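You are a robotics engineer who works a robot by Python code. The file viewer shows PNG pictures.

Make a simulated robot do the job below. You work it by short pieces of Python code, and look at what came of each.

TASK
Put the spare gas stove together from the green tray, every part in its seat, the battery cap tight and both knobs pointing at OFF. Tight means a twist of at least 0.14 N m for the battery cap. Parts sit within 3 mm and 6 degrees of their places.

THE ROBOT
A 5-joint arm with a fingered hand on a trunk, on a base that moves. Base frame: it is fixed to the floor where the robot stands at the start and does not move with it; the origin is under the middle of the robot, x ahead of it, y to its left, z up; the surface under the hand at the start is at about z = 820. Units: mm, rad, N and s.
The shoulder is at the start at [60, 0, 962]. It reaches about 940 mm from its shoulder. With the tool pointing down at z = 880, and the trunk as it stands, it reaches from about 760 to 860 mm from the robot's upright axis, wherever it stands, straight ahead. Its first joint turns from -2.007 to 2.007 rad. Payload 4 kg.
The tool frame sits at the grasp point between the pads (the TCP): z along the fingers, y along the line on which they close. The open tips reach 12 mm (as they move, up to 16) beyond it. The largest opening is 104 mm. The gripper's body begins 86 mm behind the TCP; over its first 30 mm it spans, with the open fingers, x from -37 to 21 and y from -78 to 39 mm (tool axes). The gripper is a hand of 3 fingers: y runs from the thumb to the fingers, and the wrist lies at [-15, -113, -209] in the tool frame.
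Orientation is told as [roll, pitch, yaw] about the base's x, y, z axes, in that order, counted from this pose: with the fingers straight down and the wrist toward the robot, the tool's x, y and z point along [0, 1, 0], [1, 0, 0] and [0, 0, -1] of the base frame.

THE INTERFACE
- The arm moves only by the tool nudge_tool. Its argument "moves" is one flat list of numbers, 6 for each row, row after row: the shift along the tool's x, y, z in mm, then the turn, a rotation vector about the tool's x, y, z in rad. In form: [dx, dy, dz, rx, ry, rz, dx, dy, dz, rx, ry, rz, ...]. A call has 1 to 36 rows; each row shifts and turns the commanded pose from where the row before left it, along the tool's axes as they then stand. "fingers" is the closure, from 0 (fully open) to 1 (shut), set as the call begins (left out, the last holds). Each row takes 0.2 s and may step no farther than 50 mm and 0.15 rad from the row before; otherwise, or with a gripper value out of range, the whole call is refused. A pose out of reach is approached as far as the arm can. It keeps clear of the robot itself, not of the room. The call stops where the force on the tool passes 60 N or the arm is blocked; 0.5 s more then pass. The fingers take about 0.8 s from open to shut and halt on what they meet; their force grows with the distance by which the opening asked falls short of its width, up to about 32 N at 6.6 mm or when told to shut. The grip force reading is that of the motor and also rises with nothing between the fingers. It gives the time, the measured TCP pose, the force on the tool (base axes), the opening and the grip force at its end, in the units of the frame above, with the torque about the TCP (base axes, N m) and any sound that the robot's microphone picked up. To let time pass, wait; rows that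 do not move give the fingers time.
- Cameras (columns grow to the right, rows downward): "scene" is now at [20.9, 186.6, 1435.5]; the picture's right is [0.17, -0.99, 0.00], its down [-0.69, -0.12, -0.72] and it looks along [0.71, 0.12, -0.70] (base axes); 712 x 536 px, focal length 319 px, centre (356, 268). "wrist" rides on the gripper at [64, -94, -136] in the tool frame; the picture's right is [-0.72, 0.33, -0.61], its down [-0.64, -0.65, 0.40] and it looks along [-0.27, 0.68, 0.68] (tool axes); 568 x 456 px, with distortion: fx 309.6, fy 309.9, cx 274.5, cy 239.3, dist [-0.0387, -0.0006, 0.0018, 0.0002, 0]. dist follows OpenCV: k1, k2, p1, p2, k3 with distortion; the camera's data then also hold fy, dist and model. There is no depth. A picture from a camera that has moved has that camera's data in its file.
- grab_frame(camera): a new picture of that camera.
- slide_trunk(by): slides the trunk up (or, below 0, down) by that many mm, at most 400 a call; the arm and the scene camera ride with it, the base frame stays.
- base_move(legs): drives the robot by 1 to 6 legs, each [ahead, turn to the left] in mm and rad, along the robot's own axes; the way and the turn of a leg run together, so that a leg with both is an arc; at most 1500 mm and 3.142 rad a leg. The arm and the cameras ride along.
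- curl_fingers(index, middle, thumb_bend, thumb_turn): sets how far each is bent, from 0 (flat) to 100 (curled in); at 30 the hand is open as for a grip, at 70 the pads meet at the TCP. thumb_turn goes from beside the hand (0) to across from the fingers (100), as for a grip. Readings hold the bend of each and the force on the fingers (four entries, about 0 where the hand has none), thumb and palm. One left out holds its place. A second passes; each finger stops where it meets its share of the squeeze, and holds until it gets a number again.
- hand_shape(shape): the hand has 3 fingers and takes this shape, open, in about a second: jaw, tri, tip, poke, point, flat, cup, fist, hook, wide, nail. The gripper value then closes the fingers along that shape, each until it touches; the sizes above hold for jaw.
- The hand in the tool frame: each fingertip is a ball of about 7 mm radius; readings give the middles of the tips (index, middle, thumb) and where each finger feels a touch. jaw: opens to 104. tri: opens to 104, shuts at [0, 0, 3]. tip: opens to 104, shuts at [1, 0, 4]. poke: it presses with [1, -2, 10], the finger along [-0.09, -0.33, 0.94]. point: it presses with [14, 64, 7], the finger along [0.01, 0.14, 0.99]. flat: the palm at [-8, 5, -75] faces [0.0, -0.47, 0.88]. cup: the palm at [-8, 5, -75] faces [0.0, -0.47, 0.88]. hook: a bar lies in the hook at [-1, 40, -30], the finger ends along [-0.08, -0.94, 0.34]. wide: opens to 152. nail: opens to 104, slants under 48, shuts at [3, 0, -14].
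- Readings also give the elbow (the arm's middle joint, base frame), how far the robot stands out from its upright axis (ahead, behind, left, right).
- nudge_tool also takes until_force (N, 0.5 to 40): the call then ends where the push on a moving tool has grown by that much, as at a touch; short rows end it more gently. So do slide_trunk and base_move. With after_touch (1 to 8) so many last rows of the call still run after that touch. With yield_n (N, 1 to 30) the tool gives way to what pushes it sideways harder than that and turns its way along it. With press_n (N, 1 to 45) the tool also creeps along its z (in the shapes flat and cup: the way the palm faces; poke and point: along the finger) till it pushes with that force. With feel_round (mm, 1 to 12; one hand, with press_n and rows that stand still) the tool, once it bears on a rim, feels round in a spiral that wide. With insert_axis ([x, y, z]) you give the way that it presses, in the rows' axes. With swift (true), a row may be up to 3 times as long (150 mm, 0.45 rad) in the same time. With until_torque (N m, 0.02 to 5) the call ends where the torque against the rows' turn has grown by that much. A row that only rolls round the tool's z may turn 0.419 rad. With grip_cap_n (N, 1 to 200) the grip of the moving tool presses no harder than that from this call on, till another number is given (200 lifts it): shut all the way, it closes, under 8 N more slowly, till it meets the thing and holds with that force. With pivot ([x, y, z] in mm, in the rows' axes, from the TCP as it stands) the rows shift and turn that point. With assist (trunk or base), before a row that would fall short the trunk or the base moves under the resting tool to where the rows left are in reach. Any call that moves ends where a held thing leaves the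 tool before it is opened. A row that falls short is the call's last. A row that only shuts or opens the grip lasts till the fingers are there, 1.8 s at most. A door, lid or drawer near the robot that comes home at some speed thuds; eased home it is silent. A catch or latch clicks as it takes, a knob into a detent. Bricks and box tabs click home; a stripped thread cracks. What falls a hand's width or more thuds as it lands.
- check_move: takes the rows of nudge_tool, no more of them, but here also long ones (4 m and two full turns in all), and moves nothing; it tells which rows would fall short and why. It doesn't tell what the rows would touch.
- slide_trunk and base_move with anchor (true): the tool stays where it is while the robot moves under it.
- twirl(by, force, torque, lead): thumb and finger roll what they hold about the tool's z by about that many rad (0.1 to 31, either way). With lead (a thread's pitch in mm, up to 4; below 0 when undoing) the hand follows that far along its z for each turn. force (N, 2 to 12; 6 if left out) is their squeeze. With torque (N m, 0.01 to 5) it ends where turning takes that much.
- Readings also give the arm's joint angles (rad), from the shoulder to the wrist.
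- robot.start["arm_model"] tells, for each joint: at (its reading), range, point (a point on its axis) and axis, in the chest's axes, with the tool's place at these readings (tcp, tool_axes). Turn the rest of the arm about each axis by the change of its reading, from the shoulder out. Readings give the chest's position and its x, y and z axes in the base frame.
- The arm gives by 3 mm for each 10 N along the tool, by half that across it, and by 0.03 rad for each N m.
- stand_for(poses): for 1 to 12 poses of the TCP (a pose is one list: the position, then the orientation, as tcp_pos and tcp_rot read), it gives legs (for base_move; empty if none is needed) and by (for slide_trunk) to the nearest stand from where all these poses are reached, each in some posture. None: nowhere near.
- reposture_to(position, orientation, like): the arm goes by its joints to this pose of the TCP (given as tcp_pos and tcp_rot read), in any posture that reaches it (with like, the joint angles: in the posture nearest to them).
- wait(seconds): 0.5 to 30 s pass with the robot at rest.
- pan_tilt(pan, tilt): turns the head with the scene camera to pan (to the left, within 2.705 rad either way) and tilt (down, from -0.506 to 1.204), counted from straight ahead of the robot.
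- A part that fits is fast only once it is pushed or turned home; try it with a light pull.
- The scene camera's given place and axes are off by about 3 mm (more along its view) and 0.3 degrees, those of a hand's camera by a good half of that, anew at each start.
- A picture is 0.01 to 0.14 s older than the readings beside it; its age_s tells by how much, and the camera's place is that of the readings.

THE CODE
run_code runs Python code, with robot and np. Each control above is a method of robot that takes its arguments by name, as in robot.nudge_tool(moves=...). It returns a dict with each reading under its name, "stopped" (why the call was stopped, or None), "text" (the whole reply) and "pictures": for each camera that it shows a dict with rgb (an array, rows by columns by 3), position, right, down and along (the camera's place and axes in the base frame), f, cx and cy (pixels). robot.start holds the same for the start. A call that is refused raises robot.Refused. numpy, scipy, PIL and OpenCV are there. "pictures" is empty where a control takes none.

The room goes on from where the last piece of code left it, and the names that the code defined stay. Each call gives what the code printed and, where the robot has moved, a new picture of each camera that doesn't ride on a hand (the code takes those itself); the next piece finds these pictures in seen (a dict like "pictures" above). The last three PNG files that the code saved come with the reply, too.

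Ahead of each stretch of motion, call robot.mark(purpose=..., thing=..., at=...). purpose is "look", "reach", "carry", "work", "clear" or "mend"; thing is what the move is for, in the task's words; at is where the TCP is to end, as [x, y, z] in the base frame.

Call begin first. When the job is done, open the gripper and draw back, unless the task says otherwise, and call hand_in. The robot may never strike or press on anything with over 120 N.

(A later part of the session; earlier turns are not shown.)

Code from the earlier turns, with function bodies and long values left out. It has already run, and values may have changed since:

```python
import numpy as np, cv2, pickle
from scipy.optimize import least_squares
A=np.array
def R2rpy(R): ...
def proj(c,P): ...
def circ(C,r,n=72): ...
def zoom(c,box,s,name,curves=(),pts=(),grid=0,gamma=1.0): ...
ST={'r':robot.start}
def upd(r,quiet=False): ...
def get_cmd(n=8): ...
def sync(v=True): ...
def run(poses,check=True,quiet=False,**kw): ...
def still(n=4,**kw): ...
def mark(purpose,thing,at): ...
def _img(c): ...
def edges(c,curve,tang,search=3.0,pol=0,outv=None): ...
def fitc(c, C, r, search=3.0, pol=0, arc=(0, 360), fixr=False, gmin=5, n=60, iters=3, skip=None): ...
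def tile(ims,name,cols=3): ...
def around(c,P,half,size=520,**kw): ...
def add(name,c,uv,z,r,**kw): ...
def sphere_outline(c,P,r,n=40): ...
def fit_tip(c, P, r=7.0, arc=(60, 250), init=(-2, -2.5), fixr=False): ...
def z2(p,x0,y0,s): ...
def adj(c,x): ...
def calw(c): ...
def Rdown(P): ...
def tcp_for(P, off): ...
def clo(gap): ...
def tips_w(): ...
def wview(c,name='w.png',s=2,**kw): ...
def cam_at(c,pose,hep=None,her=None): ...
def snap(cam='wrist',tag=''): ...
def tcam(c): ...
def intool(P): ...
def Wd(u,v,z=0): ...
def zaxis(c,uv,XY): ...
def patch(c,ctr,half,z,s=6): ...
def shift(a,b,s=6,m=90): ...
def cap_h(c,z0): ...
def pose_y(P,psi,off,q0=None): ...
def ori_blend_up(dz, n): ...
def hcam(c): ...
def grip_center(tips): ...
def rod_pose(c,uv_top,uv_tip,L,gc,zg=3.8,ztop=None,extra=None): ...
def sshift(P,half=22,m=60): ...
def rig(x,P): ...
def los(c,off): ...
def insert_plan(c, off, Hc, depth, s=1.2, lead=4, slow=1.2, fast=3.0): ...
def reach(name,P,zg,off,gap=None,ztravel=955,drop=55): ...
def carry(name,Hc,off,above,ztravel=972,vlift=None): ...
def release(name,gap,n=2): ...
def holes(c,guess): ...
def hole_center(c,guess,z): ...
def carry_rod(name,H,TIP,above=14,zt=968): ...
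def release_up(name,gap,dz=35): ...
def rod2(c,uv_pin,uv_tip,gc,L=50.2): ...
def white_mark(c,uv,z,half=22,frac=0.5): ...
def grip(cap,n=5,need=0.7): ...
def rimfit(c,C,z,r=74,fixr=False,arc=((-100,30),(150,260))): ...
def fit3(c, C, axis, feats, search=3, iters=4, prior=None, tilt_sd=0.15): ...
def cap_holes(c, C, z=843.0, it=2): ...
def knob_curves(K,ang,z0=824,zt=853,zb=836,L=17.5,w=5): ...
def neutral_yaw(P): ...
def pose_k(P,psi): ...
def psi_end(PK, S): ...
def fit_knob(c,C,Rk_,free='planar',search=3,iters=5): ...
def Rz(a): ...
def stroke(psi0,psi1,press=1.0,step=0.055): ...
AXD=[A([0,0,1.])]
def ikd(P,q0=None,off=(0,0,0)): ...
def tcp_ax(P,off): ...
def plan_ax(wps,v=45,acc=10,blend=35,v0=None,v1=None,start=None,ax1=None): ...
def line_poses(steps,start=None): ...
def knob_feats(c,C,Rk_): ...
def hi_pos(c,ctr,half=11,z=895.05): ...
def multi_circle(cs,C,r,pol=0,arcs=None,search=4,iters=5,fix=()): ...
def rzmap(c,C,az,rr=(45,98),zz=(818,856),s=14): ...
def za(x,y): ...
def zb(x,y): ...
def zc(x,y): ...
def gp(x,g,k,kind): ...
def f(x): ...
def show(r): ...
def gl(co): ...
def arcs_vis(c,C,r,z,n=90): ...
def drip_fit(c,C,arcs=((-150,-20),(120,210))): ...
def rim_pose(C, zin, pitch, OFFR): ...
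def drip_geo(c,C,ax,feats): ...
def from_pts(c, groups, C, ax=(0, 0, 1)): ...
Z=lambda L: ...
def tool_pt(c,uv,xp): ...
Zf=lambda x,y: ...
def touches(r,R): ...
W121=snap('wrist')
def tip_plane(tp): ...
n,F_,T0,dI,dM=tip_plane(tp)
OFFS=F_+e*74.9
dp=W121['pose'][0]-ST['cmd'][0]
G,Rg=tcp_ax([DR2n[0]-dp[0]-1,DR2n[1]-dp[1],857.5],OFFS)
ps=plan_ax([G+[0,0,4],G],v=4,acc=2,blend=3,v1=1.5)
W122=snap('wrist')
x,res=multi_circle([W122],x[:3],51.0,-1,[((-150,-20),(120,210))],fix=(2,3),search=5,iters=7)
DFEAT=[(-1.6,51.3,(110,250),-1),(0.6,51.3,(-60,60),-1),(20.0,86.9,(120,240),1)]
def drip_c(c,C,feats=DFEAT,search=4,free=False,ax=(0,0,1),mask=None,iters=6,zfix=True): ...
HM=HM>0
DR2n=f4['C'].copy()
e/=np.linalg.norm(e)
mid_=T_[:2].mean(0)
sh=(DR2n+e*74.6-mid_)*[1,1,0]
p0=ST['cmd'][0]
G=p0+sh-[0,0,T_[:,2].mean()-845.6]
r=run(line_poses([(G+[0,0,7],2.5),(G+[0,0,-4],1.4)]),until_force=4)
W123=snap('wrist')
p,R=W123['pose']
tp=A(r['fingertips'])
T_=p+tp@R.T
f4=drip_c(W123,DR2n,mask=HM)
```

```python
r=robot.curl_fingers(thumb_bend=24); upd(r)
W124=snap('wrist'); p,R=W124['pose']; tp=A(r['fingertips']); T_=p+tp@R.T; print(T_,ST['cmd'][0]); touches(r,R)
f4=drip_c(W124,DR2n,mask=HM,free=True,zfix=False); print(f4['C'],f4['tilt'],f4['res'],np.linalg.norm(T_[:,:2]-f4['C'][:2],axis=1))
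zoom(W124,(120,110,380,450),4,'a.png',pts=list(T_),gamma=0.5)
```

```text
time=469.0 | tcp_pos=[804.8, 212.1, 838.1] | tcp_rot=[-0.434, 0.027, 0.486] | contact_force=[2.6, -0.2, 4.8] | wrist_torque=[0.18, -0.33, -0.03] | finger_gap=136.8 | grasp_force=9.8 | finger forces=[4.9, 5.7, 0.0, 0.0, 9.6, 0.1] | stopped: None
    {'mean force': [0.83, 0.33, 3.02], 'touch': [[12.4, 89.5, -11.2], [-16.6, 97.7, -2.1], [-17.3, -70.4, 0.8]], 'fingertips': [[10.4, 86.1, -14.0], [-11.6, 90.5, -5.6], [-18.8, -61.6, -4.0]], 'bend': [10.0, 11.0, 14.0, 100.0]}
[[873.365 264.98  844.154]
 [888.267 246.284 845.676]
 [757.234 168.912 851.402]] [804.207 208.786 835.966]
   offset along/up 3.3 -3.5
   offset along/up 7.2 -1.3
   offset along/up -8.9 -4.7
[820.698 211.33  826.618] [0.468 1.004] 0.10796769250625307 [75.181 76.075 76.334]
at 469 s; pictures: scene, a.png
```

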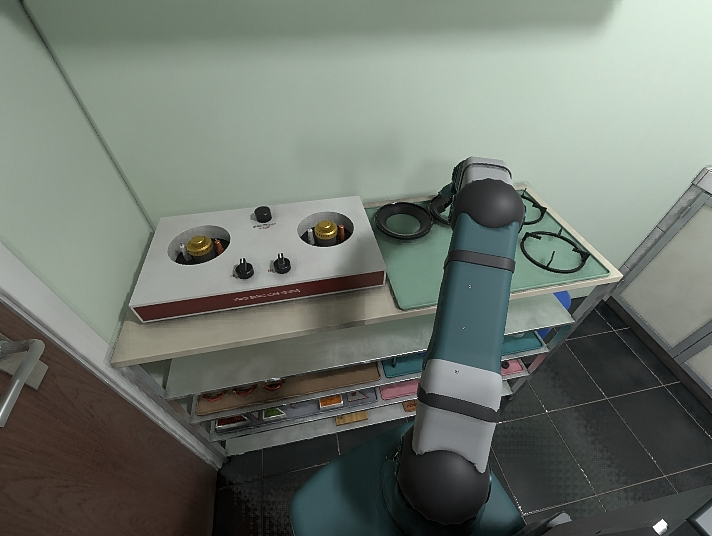

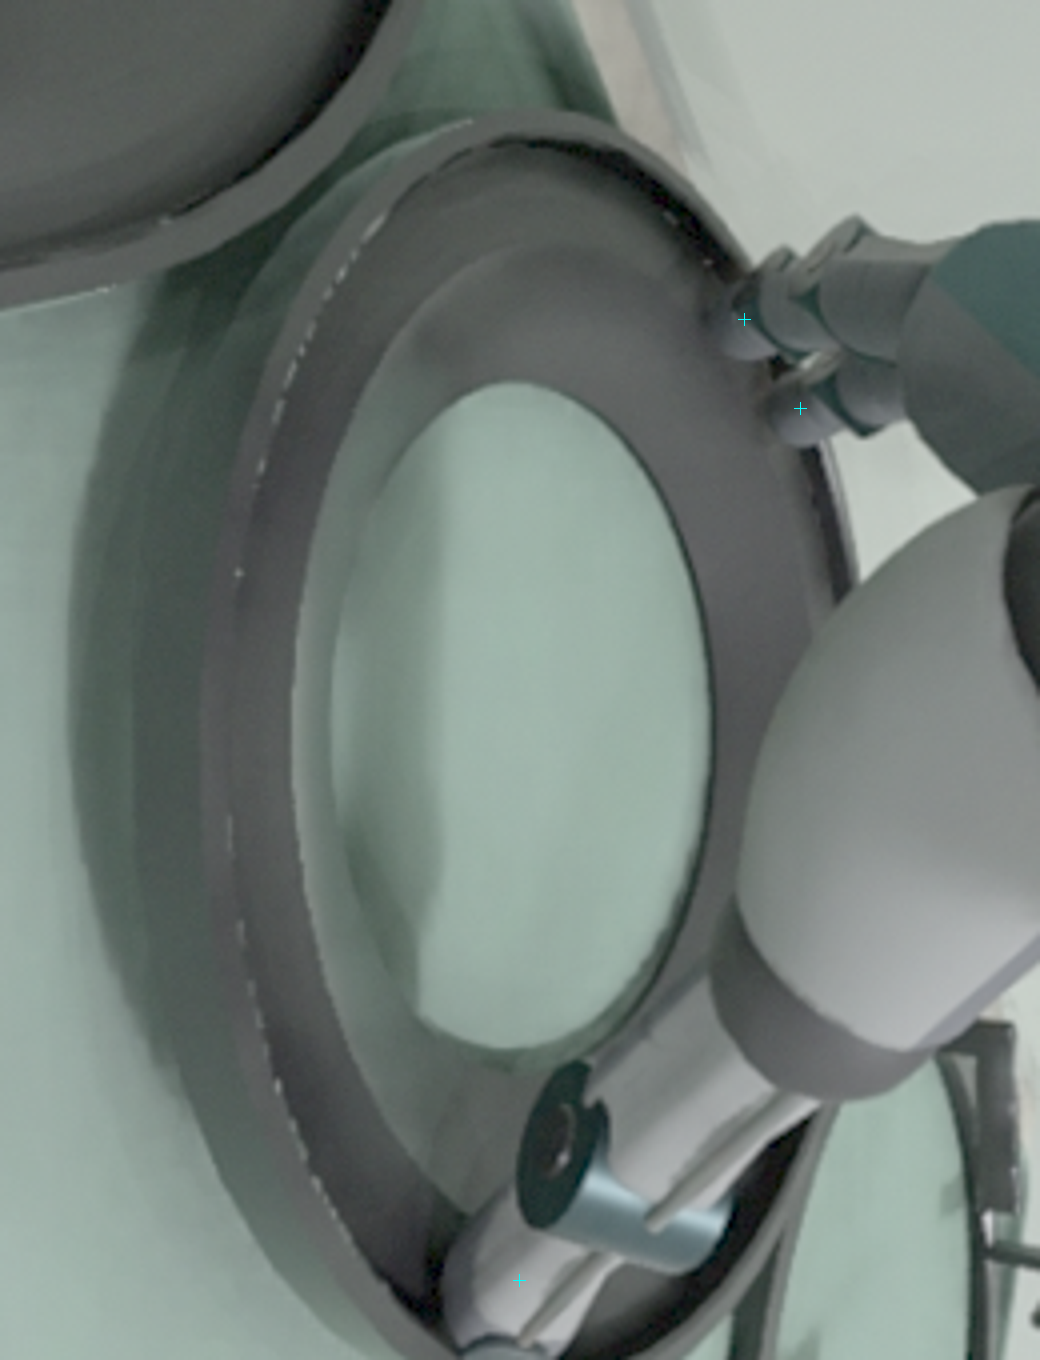

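```python
p0=ST['cmd'][0]
mark('carry','drip tray',[430,850,897])
r=run(line_poses([(p0+[0,0,4],2),(p0+[0,0,15],3.7)])+line_poses([(p0+[0,0,15],20)])*3)
W125=snap('wrist'); p,R=W125['pose']; tp=A(r['fingertips']); T_=p+tp@R.T; print(T_,ST['cmd'][0]); touches(r,R)
f5=drip_c(W125,f4['C']+[0,0,12],mask=HM,free=True,zfix=False,ax=f4['ax'],search=7); f5=drip_c(W125,f5['C'],mask=HM,free=True,zfix=False,ax=f5['ax']); print(f5['C'],f5['tilt'],f5['res'],R.T@(f5['C']-p))
zoom(W125,(120,110,380,450),4,'a.png',pts=list(T_),gamma=0.5,curves=f5['curves'])
```

```text
time=471.1 | tcp_pos=[805.4, 208.1, 850.1] | tcp_rot=[-0.43, 0.039, 0.489] | contact_force=[-0.1, 0.6, -0.8] | wrist_torque=[0.01, 0.0, 0.0] | finger_gap=136.7 | grasp_force=3.3 | finger forces=[3.6, 0.0, 0.0, 0.0, 3.6, 0.1] | stopped: None
    {'mean force': [-0.07, 0.14, -1.11], 'touch': [[17.5, 97.2, -14.9], None, [-21.4, -66.5, 2.0]], 'fingertips': [[12.8, 88.7, -17.3], [-10.7, 94.9, -8.8], [-21.0, -58.1, -2.4]], 'bend': [6.0, 8.0, 18.0, 100.0]}
[[874.188 267.004 857.653]
 [891.419 247.966 859.545]
 [762.026 165.53  863.765]] [804.207 208.786 850.966]
   offset along/up 8.3 -4.5
   offset along/up -8.5 -3.5
[822.823 215.191 831.637] [ 5.574 -1.589] 0.23203448839312824 [ 5.139 20.042 17.731]
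at 471 s; pictures: scene, a.png
```

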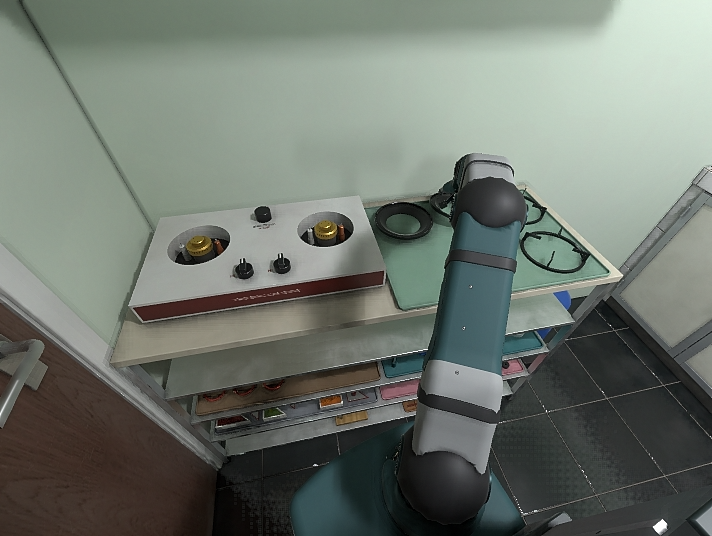

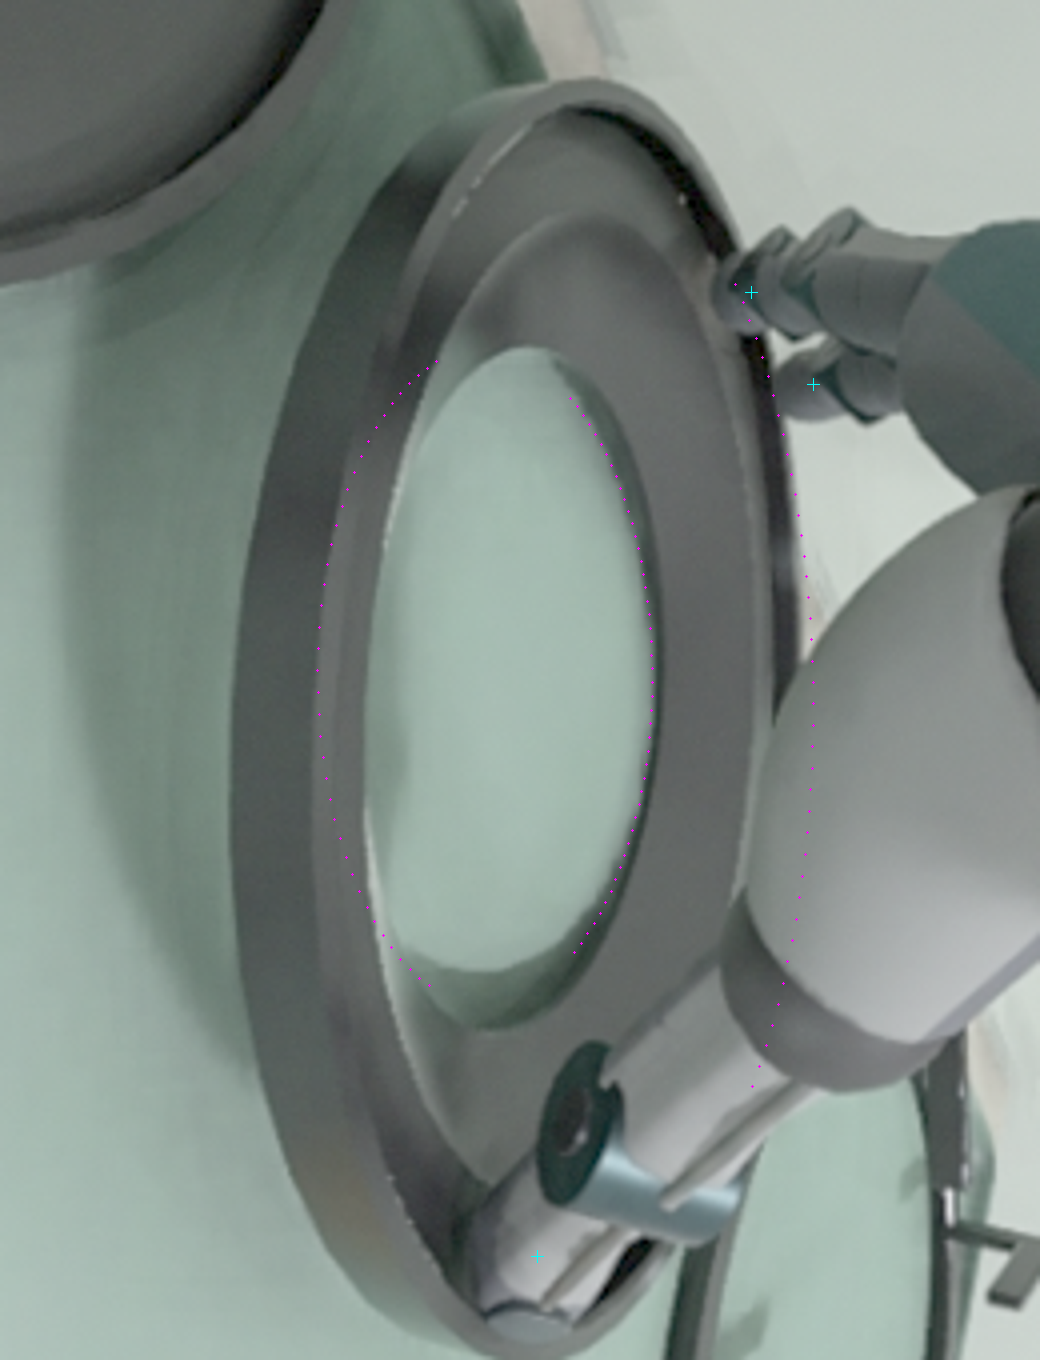

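```python
p0=ST['cmd'][0]
mark('mend','drip tray',p0-[0,0,11])
r=run(line_poses([(p0-[0,0,7],3.5),(p0-[0,0,11],2)])); touches(r,R)
r=robot.curl_fingers(index=11,thumb_bend=37); upd(r)
W126=snap('wrist'); p,R=W126['pose']; tp=A(r['fingertips']); T_=p+tp@R.T; print(T_); touches(r,R)
zoom(W126,(120,110,380,450),4,'a.png',pts=list(T_),gamma=0.5)
```

```text
time=472.3 | tcp_pos=[803.9, 208.9, 839.1] | tcp_rot=[-0.431, 0.037, 0.489] | contact_force=[-0.3, -0.1, 0.5] | wrist_torque=[0.0, -0.04, 0.01] | finger_gap=136.6 | grasp_force=2.3 | finger forces=[2.7, 0.0, 0.1, 0.0, 2.6, 0.1] | stopped: None
    {'touch': [[16.0, 98.9, -16.1], None, [-20.8, -65.9, 3.0]], 'fingertips': [[10.0, 90.0, -17.1], [-13.2, 96.9, -9.4], [-22.6, -56.7, -2.0]], 'bend': [6.0, 7.0, 28.0, 100.0]}
   offset along/up 8.8 -3.8
   offset along/up -9.4 -4.9
time=473.6 | tcp_pos=[804.1, 211.9, 841.4] | tcp_rot=[-0.434, 0.032, 0.49] | contact_force=[-0.6, 0.6, 2.6] | wrist_torque=[0.12, -0.17, 0.06] | finger_gap=126.6 | grasp_force=1.1 | finger forces=[2.5, 0.0, 0.1, 0.0, 0.0, 0.1] | stopped: None
    {'mean force': [0.2, 0.37, 1.28], 'touch': [[9.2, 82.7, -5.3], None, None], 'fingertips': [[7.3, 81.9, -9.8], [-10.5, 93.1, -7.5], [-25.9, -55.3, -3.6]], 'bend': [12.0, 10.0, 33.0, 100.0]}
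[[872.487 259.466 844.552]
 [890.572 249.693 849.553]
 [767.07  166.26  857.373]]
   offset along/up 0.6 -4.9
at 474 s; pictures: scene, a.png
```

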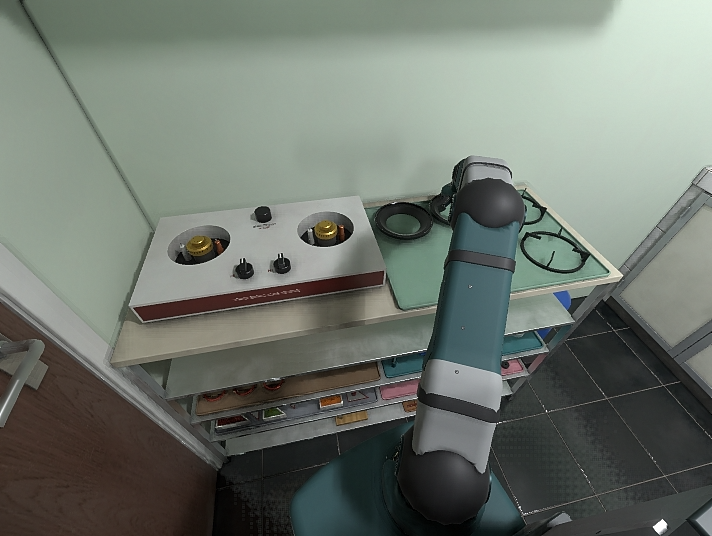

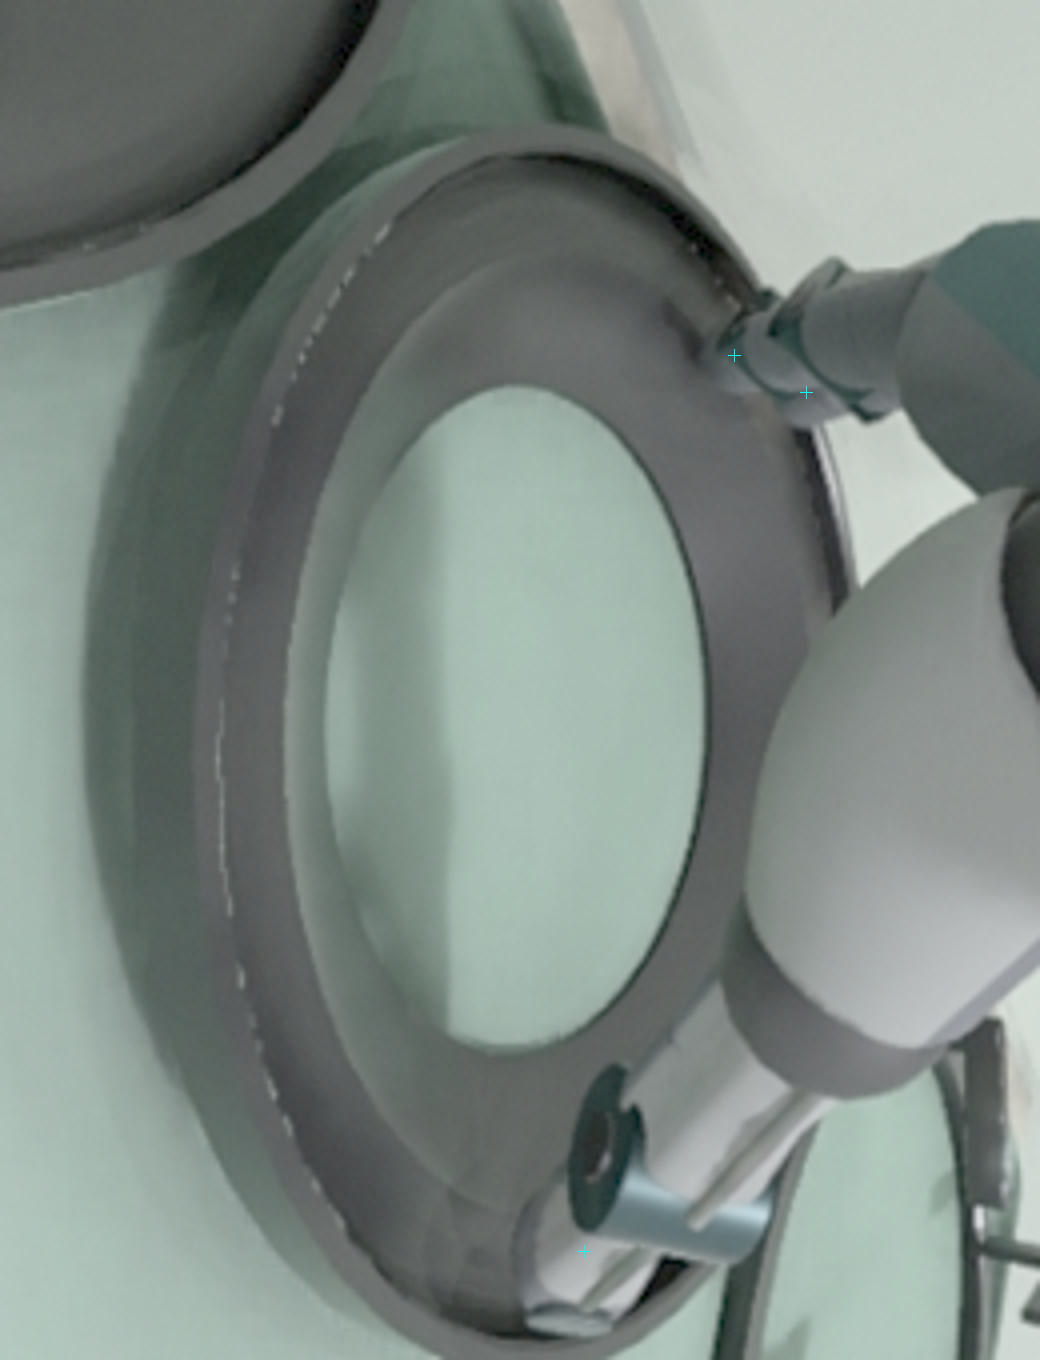

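```python
p0=ST['cmd'][0]; tgt=p0+[0,0,17]
r=run(line_poses([(p0+[0,0,5],2.5),(tgt,6)]))
if r['stopped']: r=run(line_poses([(tgt,6)]))
r=robot.curl_fingers(index=11,middle=9,thumb_bend=34,thumb_turn=100); upd(r)
r=robot.wait(seconds=1.5); upd(r)
W127=snap('wrist'); p,R=W127['pose']; tp=A(r['fingertips']); T_=p+tp@R.T; print(T_)
f4=drip_c(W127,DR2n,mask=HM,search=6); print(f4['C'],f4['res'],np.linalg.norm(T_[:,:2]-f4['C'][:2],axis=1))
zoom(W127,(120,110,380,450),4,'a.png',pts=list(T_),gamma=0.5,curves=f4['curves'])
```

```text
time=474.6 | tcp_pos=[804.8, 208.9, 857.1] | tcp_rot=[-0.431, 0.038, 0.489] | contact_force=[-0.4, -0.2, -0.3] | wrist_torque=[0.02, 0.01, -0.01] | finger_gap=124.3 | grasp_force=0.0 | finger forces=[0.0, 0.0, 0.0, 0.1, 0.1, 0.0] | stopped: None
    {'fingertips': [[7.2, 80.6, -9.1], [-10.5, 93.1, -7.5], [-25.9, -55.3, -3.6]], 'bend': [14.0, 9.0, 33.0, 100.0]}
time=475.9 | tcp_pos=[804.7, 208.8, 857.2] | tcp_rot=[-0.431, 0.038, 0.489] | contact_force=[-0.2, 0.4, 0.3] | wrist_torque=[-0.02, -0.03, -0.01] | finger_gap=124.3 | grasp_force=0.0 | finger forces=[0.0, 0.0, 0.0, 0.0, 0.0, 0.0] | stopped: None
    {'mean force': [0.0, -0.08, -0.08], 'fingertips': [[10.0, 84.4, -12.1], [-10.5, 93.1, -7.5], [-7.3, -54.0, 2.9]], 'bend': [10.0, 9.0, 33.0, 100.0]}
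time=477.4 | tcp_pos=[804.8, 208.8, 857.2] | tcp_rot=[-0.431, 0.038, 0.489] | contact_force=[-0.7, 0.4, 0.2] | wrist_torque=[-0.01, -0.03, 0.02] | finger_gap=126.2 | grasp_force=0.0 | finger forces=[0.0, 0.0, 0.0, 0.0, 0.1, 0.0] | stopped: None
    {'mean force': [-0.16, 0.13, 0.08], 'fingertips': [[9.2, 83.3, -11.7], [-10.5, 93.1, -7.5], [1.1, -55.1, 3.5]], 'bend': [10.0, 9.0, 33.0, 100.0]}
[[871.576 259.26  860.383]
 [889.592 246.582 864.436]
 [755.541 182.061 855.154]]
[822.923 210.191 827.045] 0.22707327577953557 [69.101 75.954 73.018]
at 477 s; pictures: scene, a.png
```

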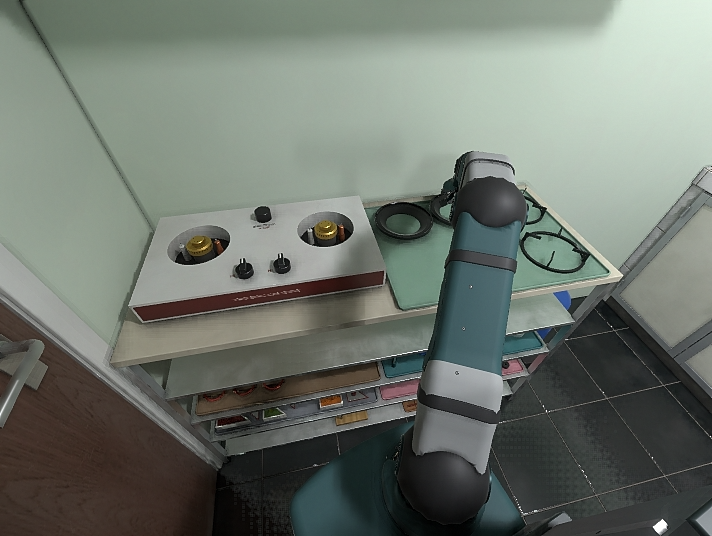

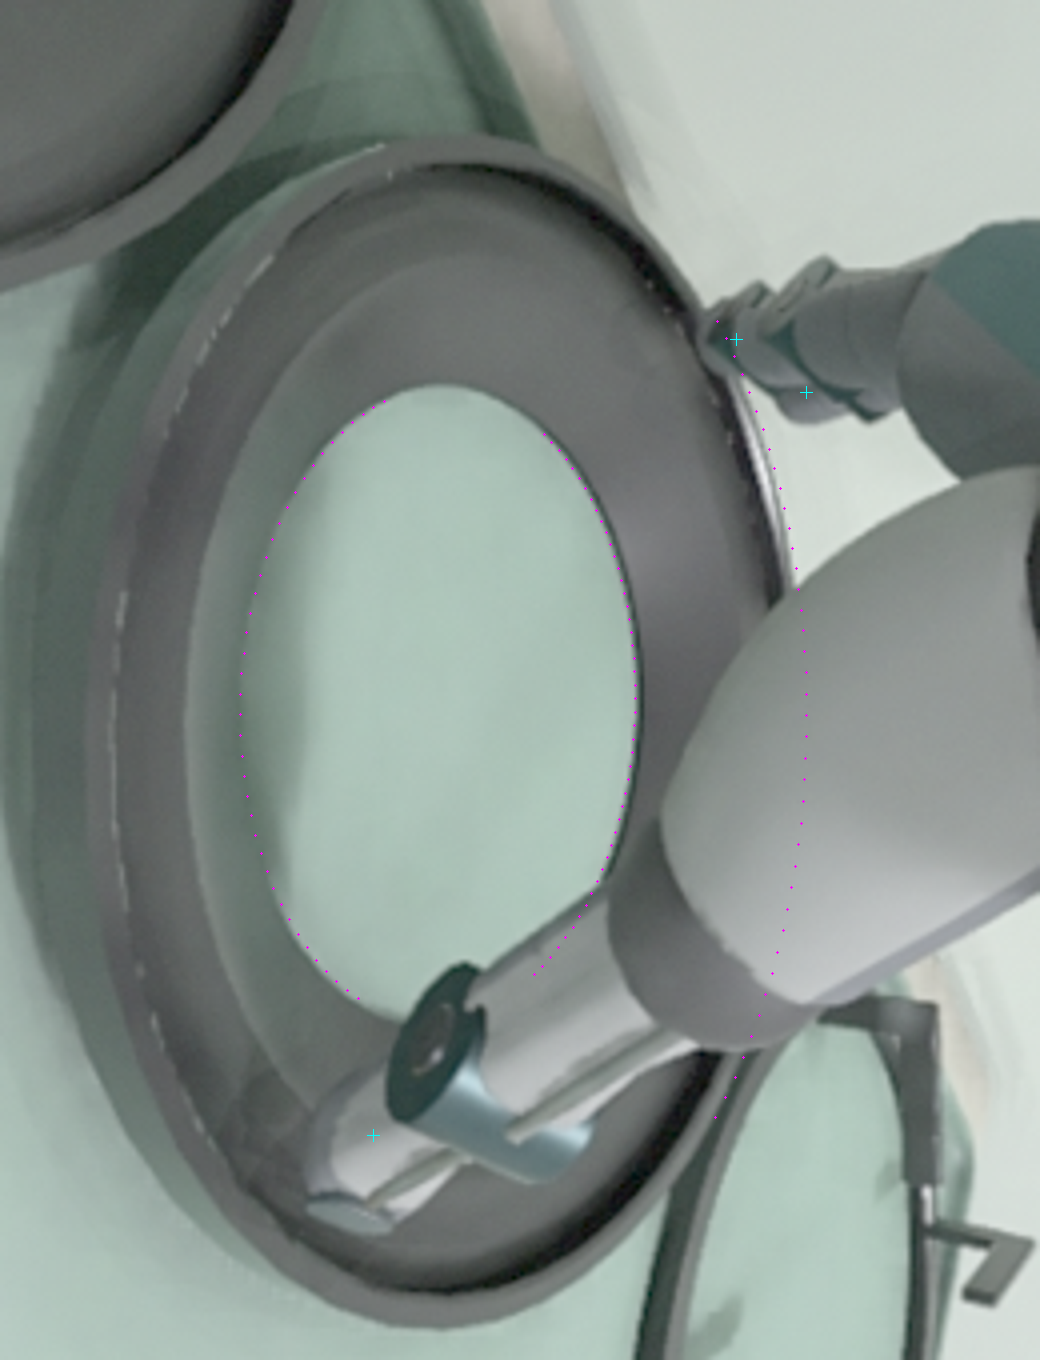

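```python
def spread_geo(tp,bot=(5.4,6.6,7.0),delta=4.0):
    tp=A(tp,float); n=A([0,0,1.])
    for _ in range(4): n=tip_plane(tp+A(bot)[:,None]*n)[0]
    I_,M_,T0=tp; e=M_-T0; e-=n*(e@n); e/=np.linalg.norm(e); s_=np.cross(e,n); s_*=np.sign(s_@(I_-M_))
    return n,(M_+T0)/2-delta*s_,e,s_
tp=A([[9.6,83.8,-11.9],[-10.6,93.5,-8.3],[0.5,-55,3.2]])
AXS,OFFS,e_,s_=spread_geo(tp); print(AXS,OFFS)
DR2n=f4['C'].copy(); dp=W127['pose'][0]-ST['cmd'][0]
AXD[0]=AXS; G,Rg=tcp_ax([DR2n[0]-dp[0],DR2n[1]-dp[1],856.5],OFFS); print(G,R2rpy(Rg),ST['cmd'][0])
ps=plan_ax([G+[0,0,3],G],v=3,acc=2,blend=2,v1=1.5); print(len(ps),[ (p_+tp@R_.T)[:,2].round(0) for p_,R_ in ps])
r=run(ps)
W128=snap('wrist'); p,R=W128['pose']; tp=A(r['fingertips']); T_=p+tp@R.T; print(T_)
HM2=HM.copy().astype(np.uint8); cv2.fillPoly(HM2,[A([(285,255),(300,250),(310,385),(250,410),(215,425),(192,415),(195,385),(225,355),(268,330)],np.int32),A([(292,185),(320,168),(340,220),(310,220)],np.int32)],1); HM2=HM2>0
f4=drip_c(W128,DR2n,mask=HM2,search=5); print(f4['C'],f4['res'],np.linalg.norm(T_[:,:2]-f4['C'][:2],axis=1),f4['C']-(p+R@OFFS))
zoom(W128,(90,130,380,450),4,'a.png',pts=list(T_),gamma=0.5,curves=f4['curves']+[circ(f4['C']+[0,0,20],86.9),circ(f4['C']+[0,0,20],83.3)])
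```

```text
[0.277 0.097 0.956] [-8.882 19.051 -1.421]
[802.107 211.46  854.54 ] [-0.282  0.098  0.357] [804.207 208.786 856.966]
3 [array([860., 864., 857.]), array([858., 860., 857.]), array([855., 856., 857.])]
time=478.5 | tcp_pos=[802.5, 212.9, 854.3] | tcp_rot=[-0.282, 0.099, 0.355] | contact_force=[0.0, -0.6, 0.4] | wrist_torque=[0.0, -0.01, 0.02] | finger_gap=125.7 | grasp_force=0.0 | finger forces=[0.0, 0.0, 0.0, 0.0, 0.0, 0.0] | stopped: None
    {'fingertips': [[9.2, 83.3, -11.7], [-10.5, 93.1, -7.5], [0.2, -55.9, 2.3]], 'bend': [10.0, 9.0, 33.0, 100.0]}
[[876.444 252.034 855.417]
 [892.736 236.668 855.899]
 [750.026 191.496 858.128]]
[822.699 211.008 827.046] 0.21807966413525257 [67.614 74.59  75.246] [ -0.462   0.438 -29.83 ]
at 478 s; pictures: scene, a.png
```

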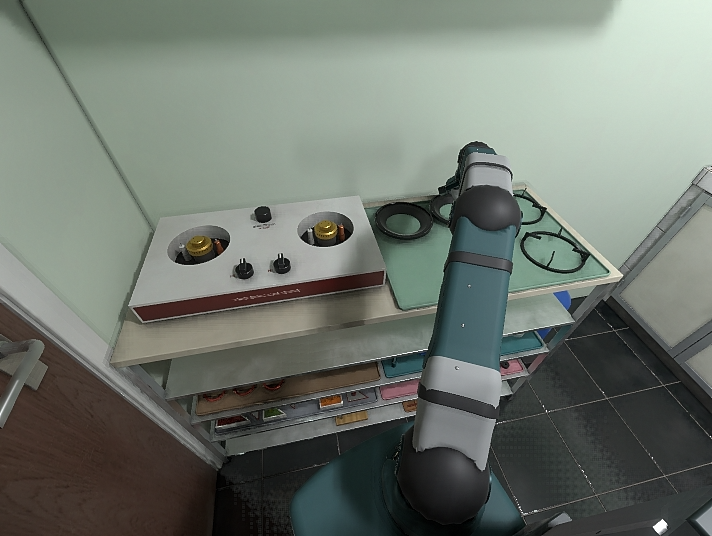

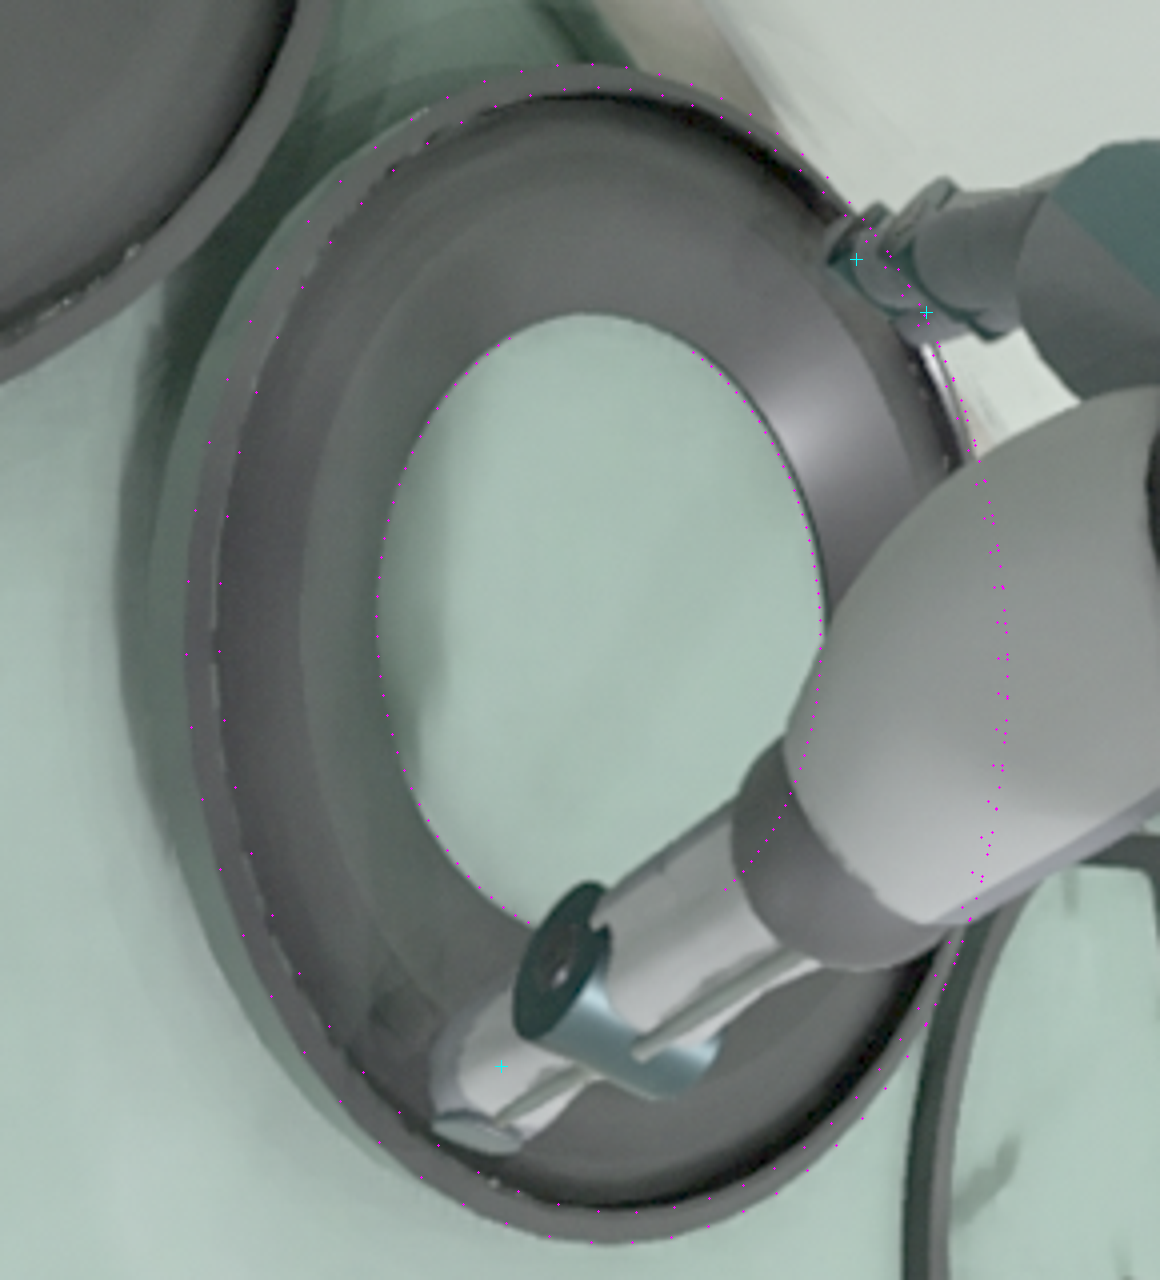

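```python
DR2n=f4['C'].copy(); e=(T_[1]-T_[2])*[1,1,0]; e/=np.linalg.norm(e)
AXS=AXS+[0,-0.006,0]; AXS/=np.linalg.norm(AXS); AXD[0]=AXS
p0,Rc=ST['cmd']; Pc=p0+Rc@OFFS; sh=(f4['C']-(p+R@OFFS))*[1,1,0]+1.2*e
G,_=tcp_ax(Pc+sh-[0,0,T_[:,2].mean()-845.6],OFFS)
r=run(line_poses([(G+[0,0,7.5],2),(G+[0,0,-4],1.4)]),until_force=4)
W129=snap('wrist'); p,R=W129['pose']; tp=A(r['fingertips']); T_=p+tp@R.T; print(T_,ST['cmd'][0]); touches(r,R)
f4=drip_c(W129,DR2n,mask=HM2); print(f4['C'],f4['res'],np.linalg.norm(T_[:,:2]-f4['C'][:2],axis=1),f4['C']-(p+R@OFFS))
zoom(W129,(90,120,380,450),4,'a.png',pts=list(T_),gamma=0.5)
```

```text
time=481.1 | tcp_pos=[804.2, 214.3, 843.3] | tcp_rot=[-0.284, 0.089, 0.358] | contact_force=[0.8, -0.4, 1.1] | wrist_torque=[0.08, -0.15, 0.02] | finger_gap=130.1 | grasp_force=2.0 | finger forces=[1.0, 1.9, 0.0, 0.1, 1.4, 0.1] | stopped: stopped in row 11: the force on the tool changed by as much as was asked; the commanded pose now lies on the row's line, as far along as the tool got
    {'touch': [[11.7, 85.8, -7.7], [-10.5, 97.5, -2.8], [4.8, -64.6, 7.0]], 'fingertips': [[10.1, 86.2, -12.9], [-11.8, 93.1, -7.3], [0.5, -58.0, 2.5]], 'bend': [9.0, 9.0, 32.0, 100.0]}
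   aim [802.47 212.78 843.11] [-0.281  0.091  0.355]  meas-aim [1.73 1.52 0.19]  aim-tracked [-0.34  0.46  3.56]
[[879.308 256.221 845.185]
 [893.686 237.463 845.274]
 [748.392 193.111 846.23 ]] [802.467 212.778 843.106]
   offset along/up -0.9 -5.4
   offset along/up 4.0 -5.1
   offset along/up -7.1 -4.9
[821.172 210.506 827.045] 0.1017277263467391 [73.957 77.363 74.83 ] [ -2.442  -2.136 -18.53 ]
at 481 s; pictures: scene, a.png
```

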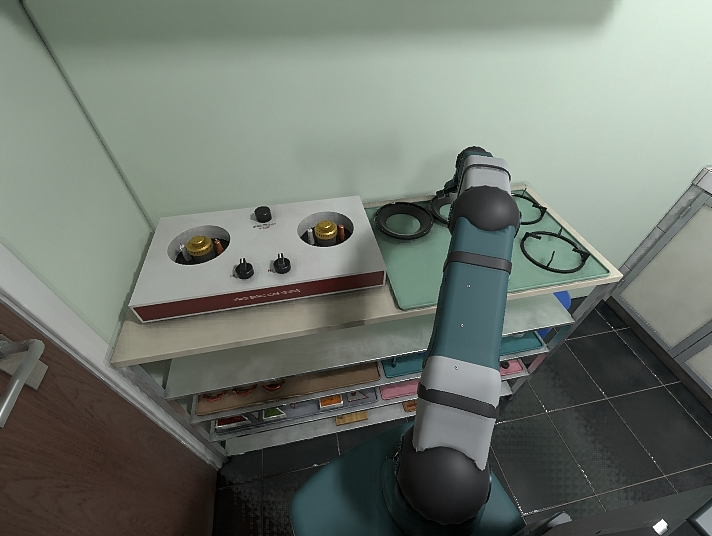

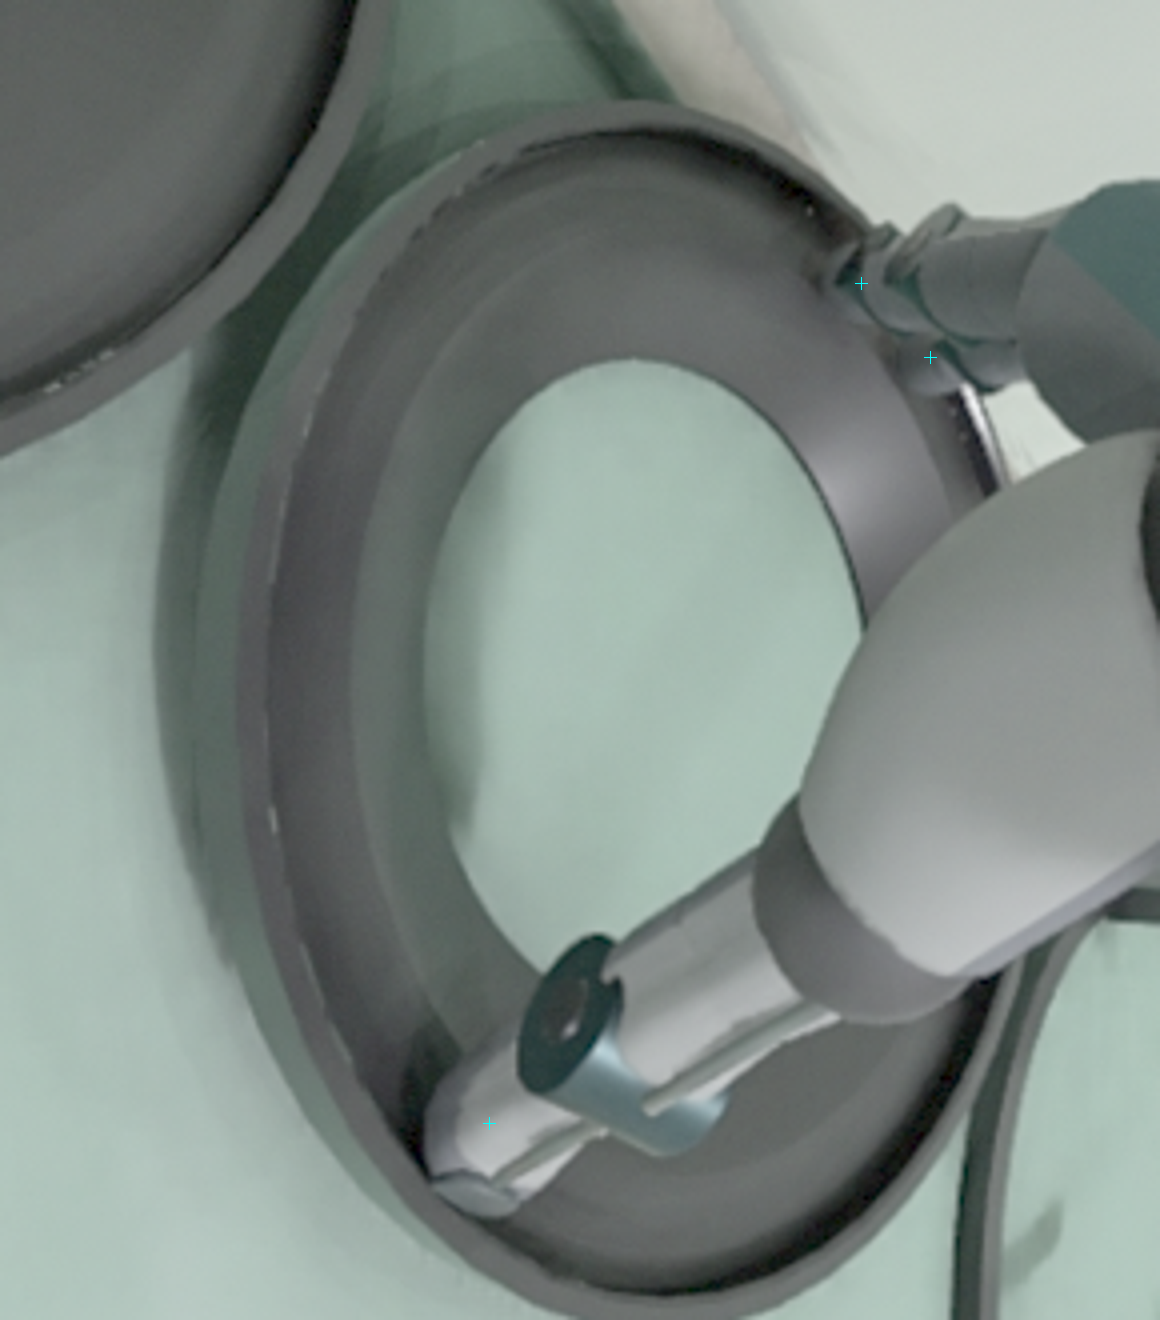

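```python
r=robot.curl_fingers(middle=3,thumb_bend=27,thumb_turn=100); upd(r); touches(r,R)
p0=ST['cmd'][0]
if r['finger forces'][4]>2.5 and r['finger forces'][1]>2.5:
    mark('carry','drip tray',[420,850,903])
    r=run(line_poses([(p0+[0,0,4],2),(p0+[0,0,15],3.7)])+line_poses([(p0+[0,0,15],20)])*3)
W130=snap('wrist'); p,R=W130['pose']; tp=A(r['fingertips']); T_=p+tp@R.T; print(T_,ST['cmd'][0]); touches(r,R)
f5=drip_c(W130,f4['C']+ST['cmd'][0]-p0,mask=HM2,free=True,zfix=False,search=6); f5=drip_c(W130,f5['C'],mask=HM2,free=True,zfix=False,ax=f5['ax']); print(f5['C'],f5['tilt'],f5['res'],R.T@(f5['C']-p))
zoom(W130,(90,120,380,450),4,'a.png',pts=list(T_),gamma=0.5,curves=f5['curves'])
```

```text
time=482.0 | tcp_pos=[803.1, 213.3, 846.3] | tcp_rot=[-0.284, 0.088, 0.358] | contact_force=[0.0, -0.2, 5.9] | wrist_torque=[0.05, -0.21, 0.01] | finger_gap=134.0 | grasp_force=12.2 | finger forces=[0.0, 11.5, 0.0, 0.0, 12.5, 0.0] | stopped: None
    {'mean force': [0.83, -0.71, 3.41], 'touch': [None, [-14.0, 97.0, -0.7], [18.6, -66.9, 5.9]], 'fingertips': [[8.8, 86.2, -14.8], [-10.7, 89.9, -4.7], [14.6, -60.4, 0.5]], 'bend': [7.0, 11.0, 34.0, 94.0]}
   offset along/up 6.8 -3.6
   offset along/up -7.0 -5.7
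time=483.7 | tcp_pos=[803.3, 212.5, 857.6] | tcp_rot=[-0.283, 0.095, 0.358] | contact_force=[0.1, -0.9, -0.7] | wrist_torque=[0.04, 0.03, 0.03] | finger_gap=133.3 | grasp_force=9.6 | finger forces=[0.1, 9.3, 0.0, 0.0, 9.4, 0.0] | stopped: None
    {'mean force': [0.22, -0.01, -1.12], 'touch': [None, [-13.2, 95.2, -0.7], [21.6, -66.4, 5.6]], 'fingertips': [[8.5, 86.6, -13.5], [-10.3, 90.6, -3.7], [18.1, -61.4, 0.8]], 'bend': [8.0, 11.0, 34.0, 92.0]}
[[879.919 254.518 860.338]
 [890.541 236.29  855.823]
 [738.563 207.484 857.733]] [802.467 212.778 858.106]
   offset along/up 4.4 -2.5
   offset along/up -5.5 -5.1
[819.615 214.346 841.418] [ 3.434 -0.871] 0.18730105247763706 [-0.368 18.131 15.513]
at 484 s; pictures: scene, a.png
```

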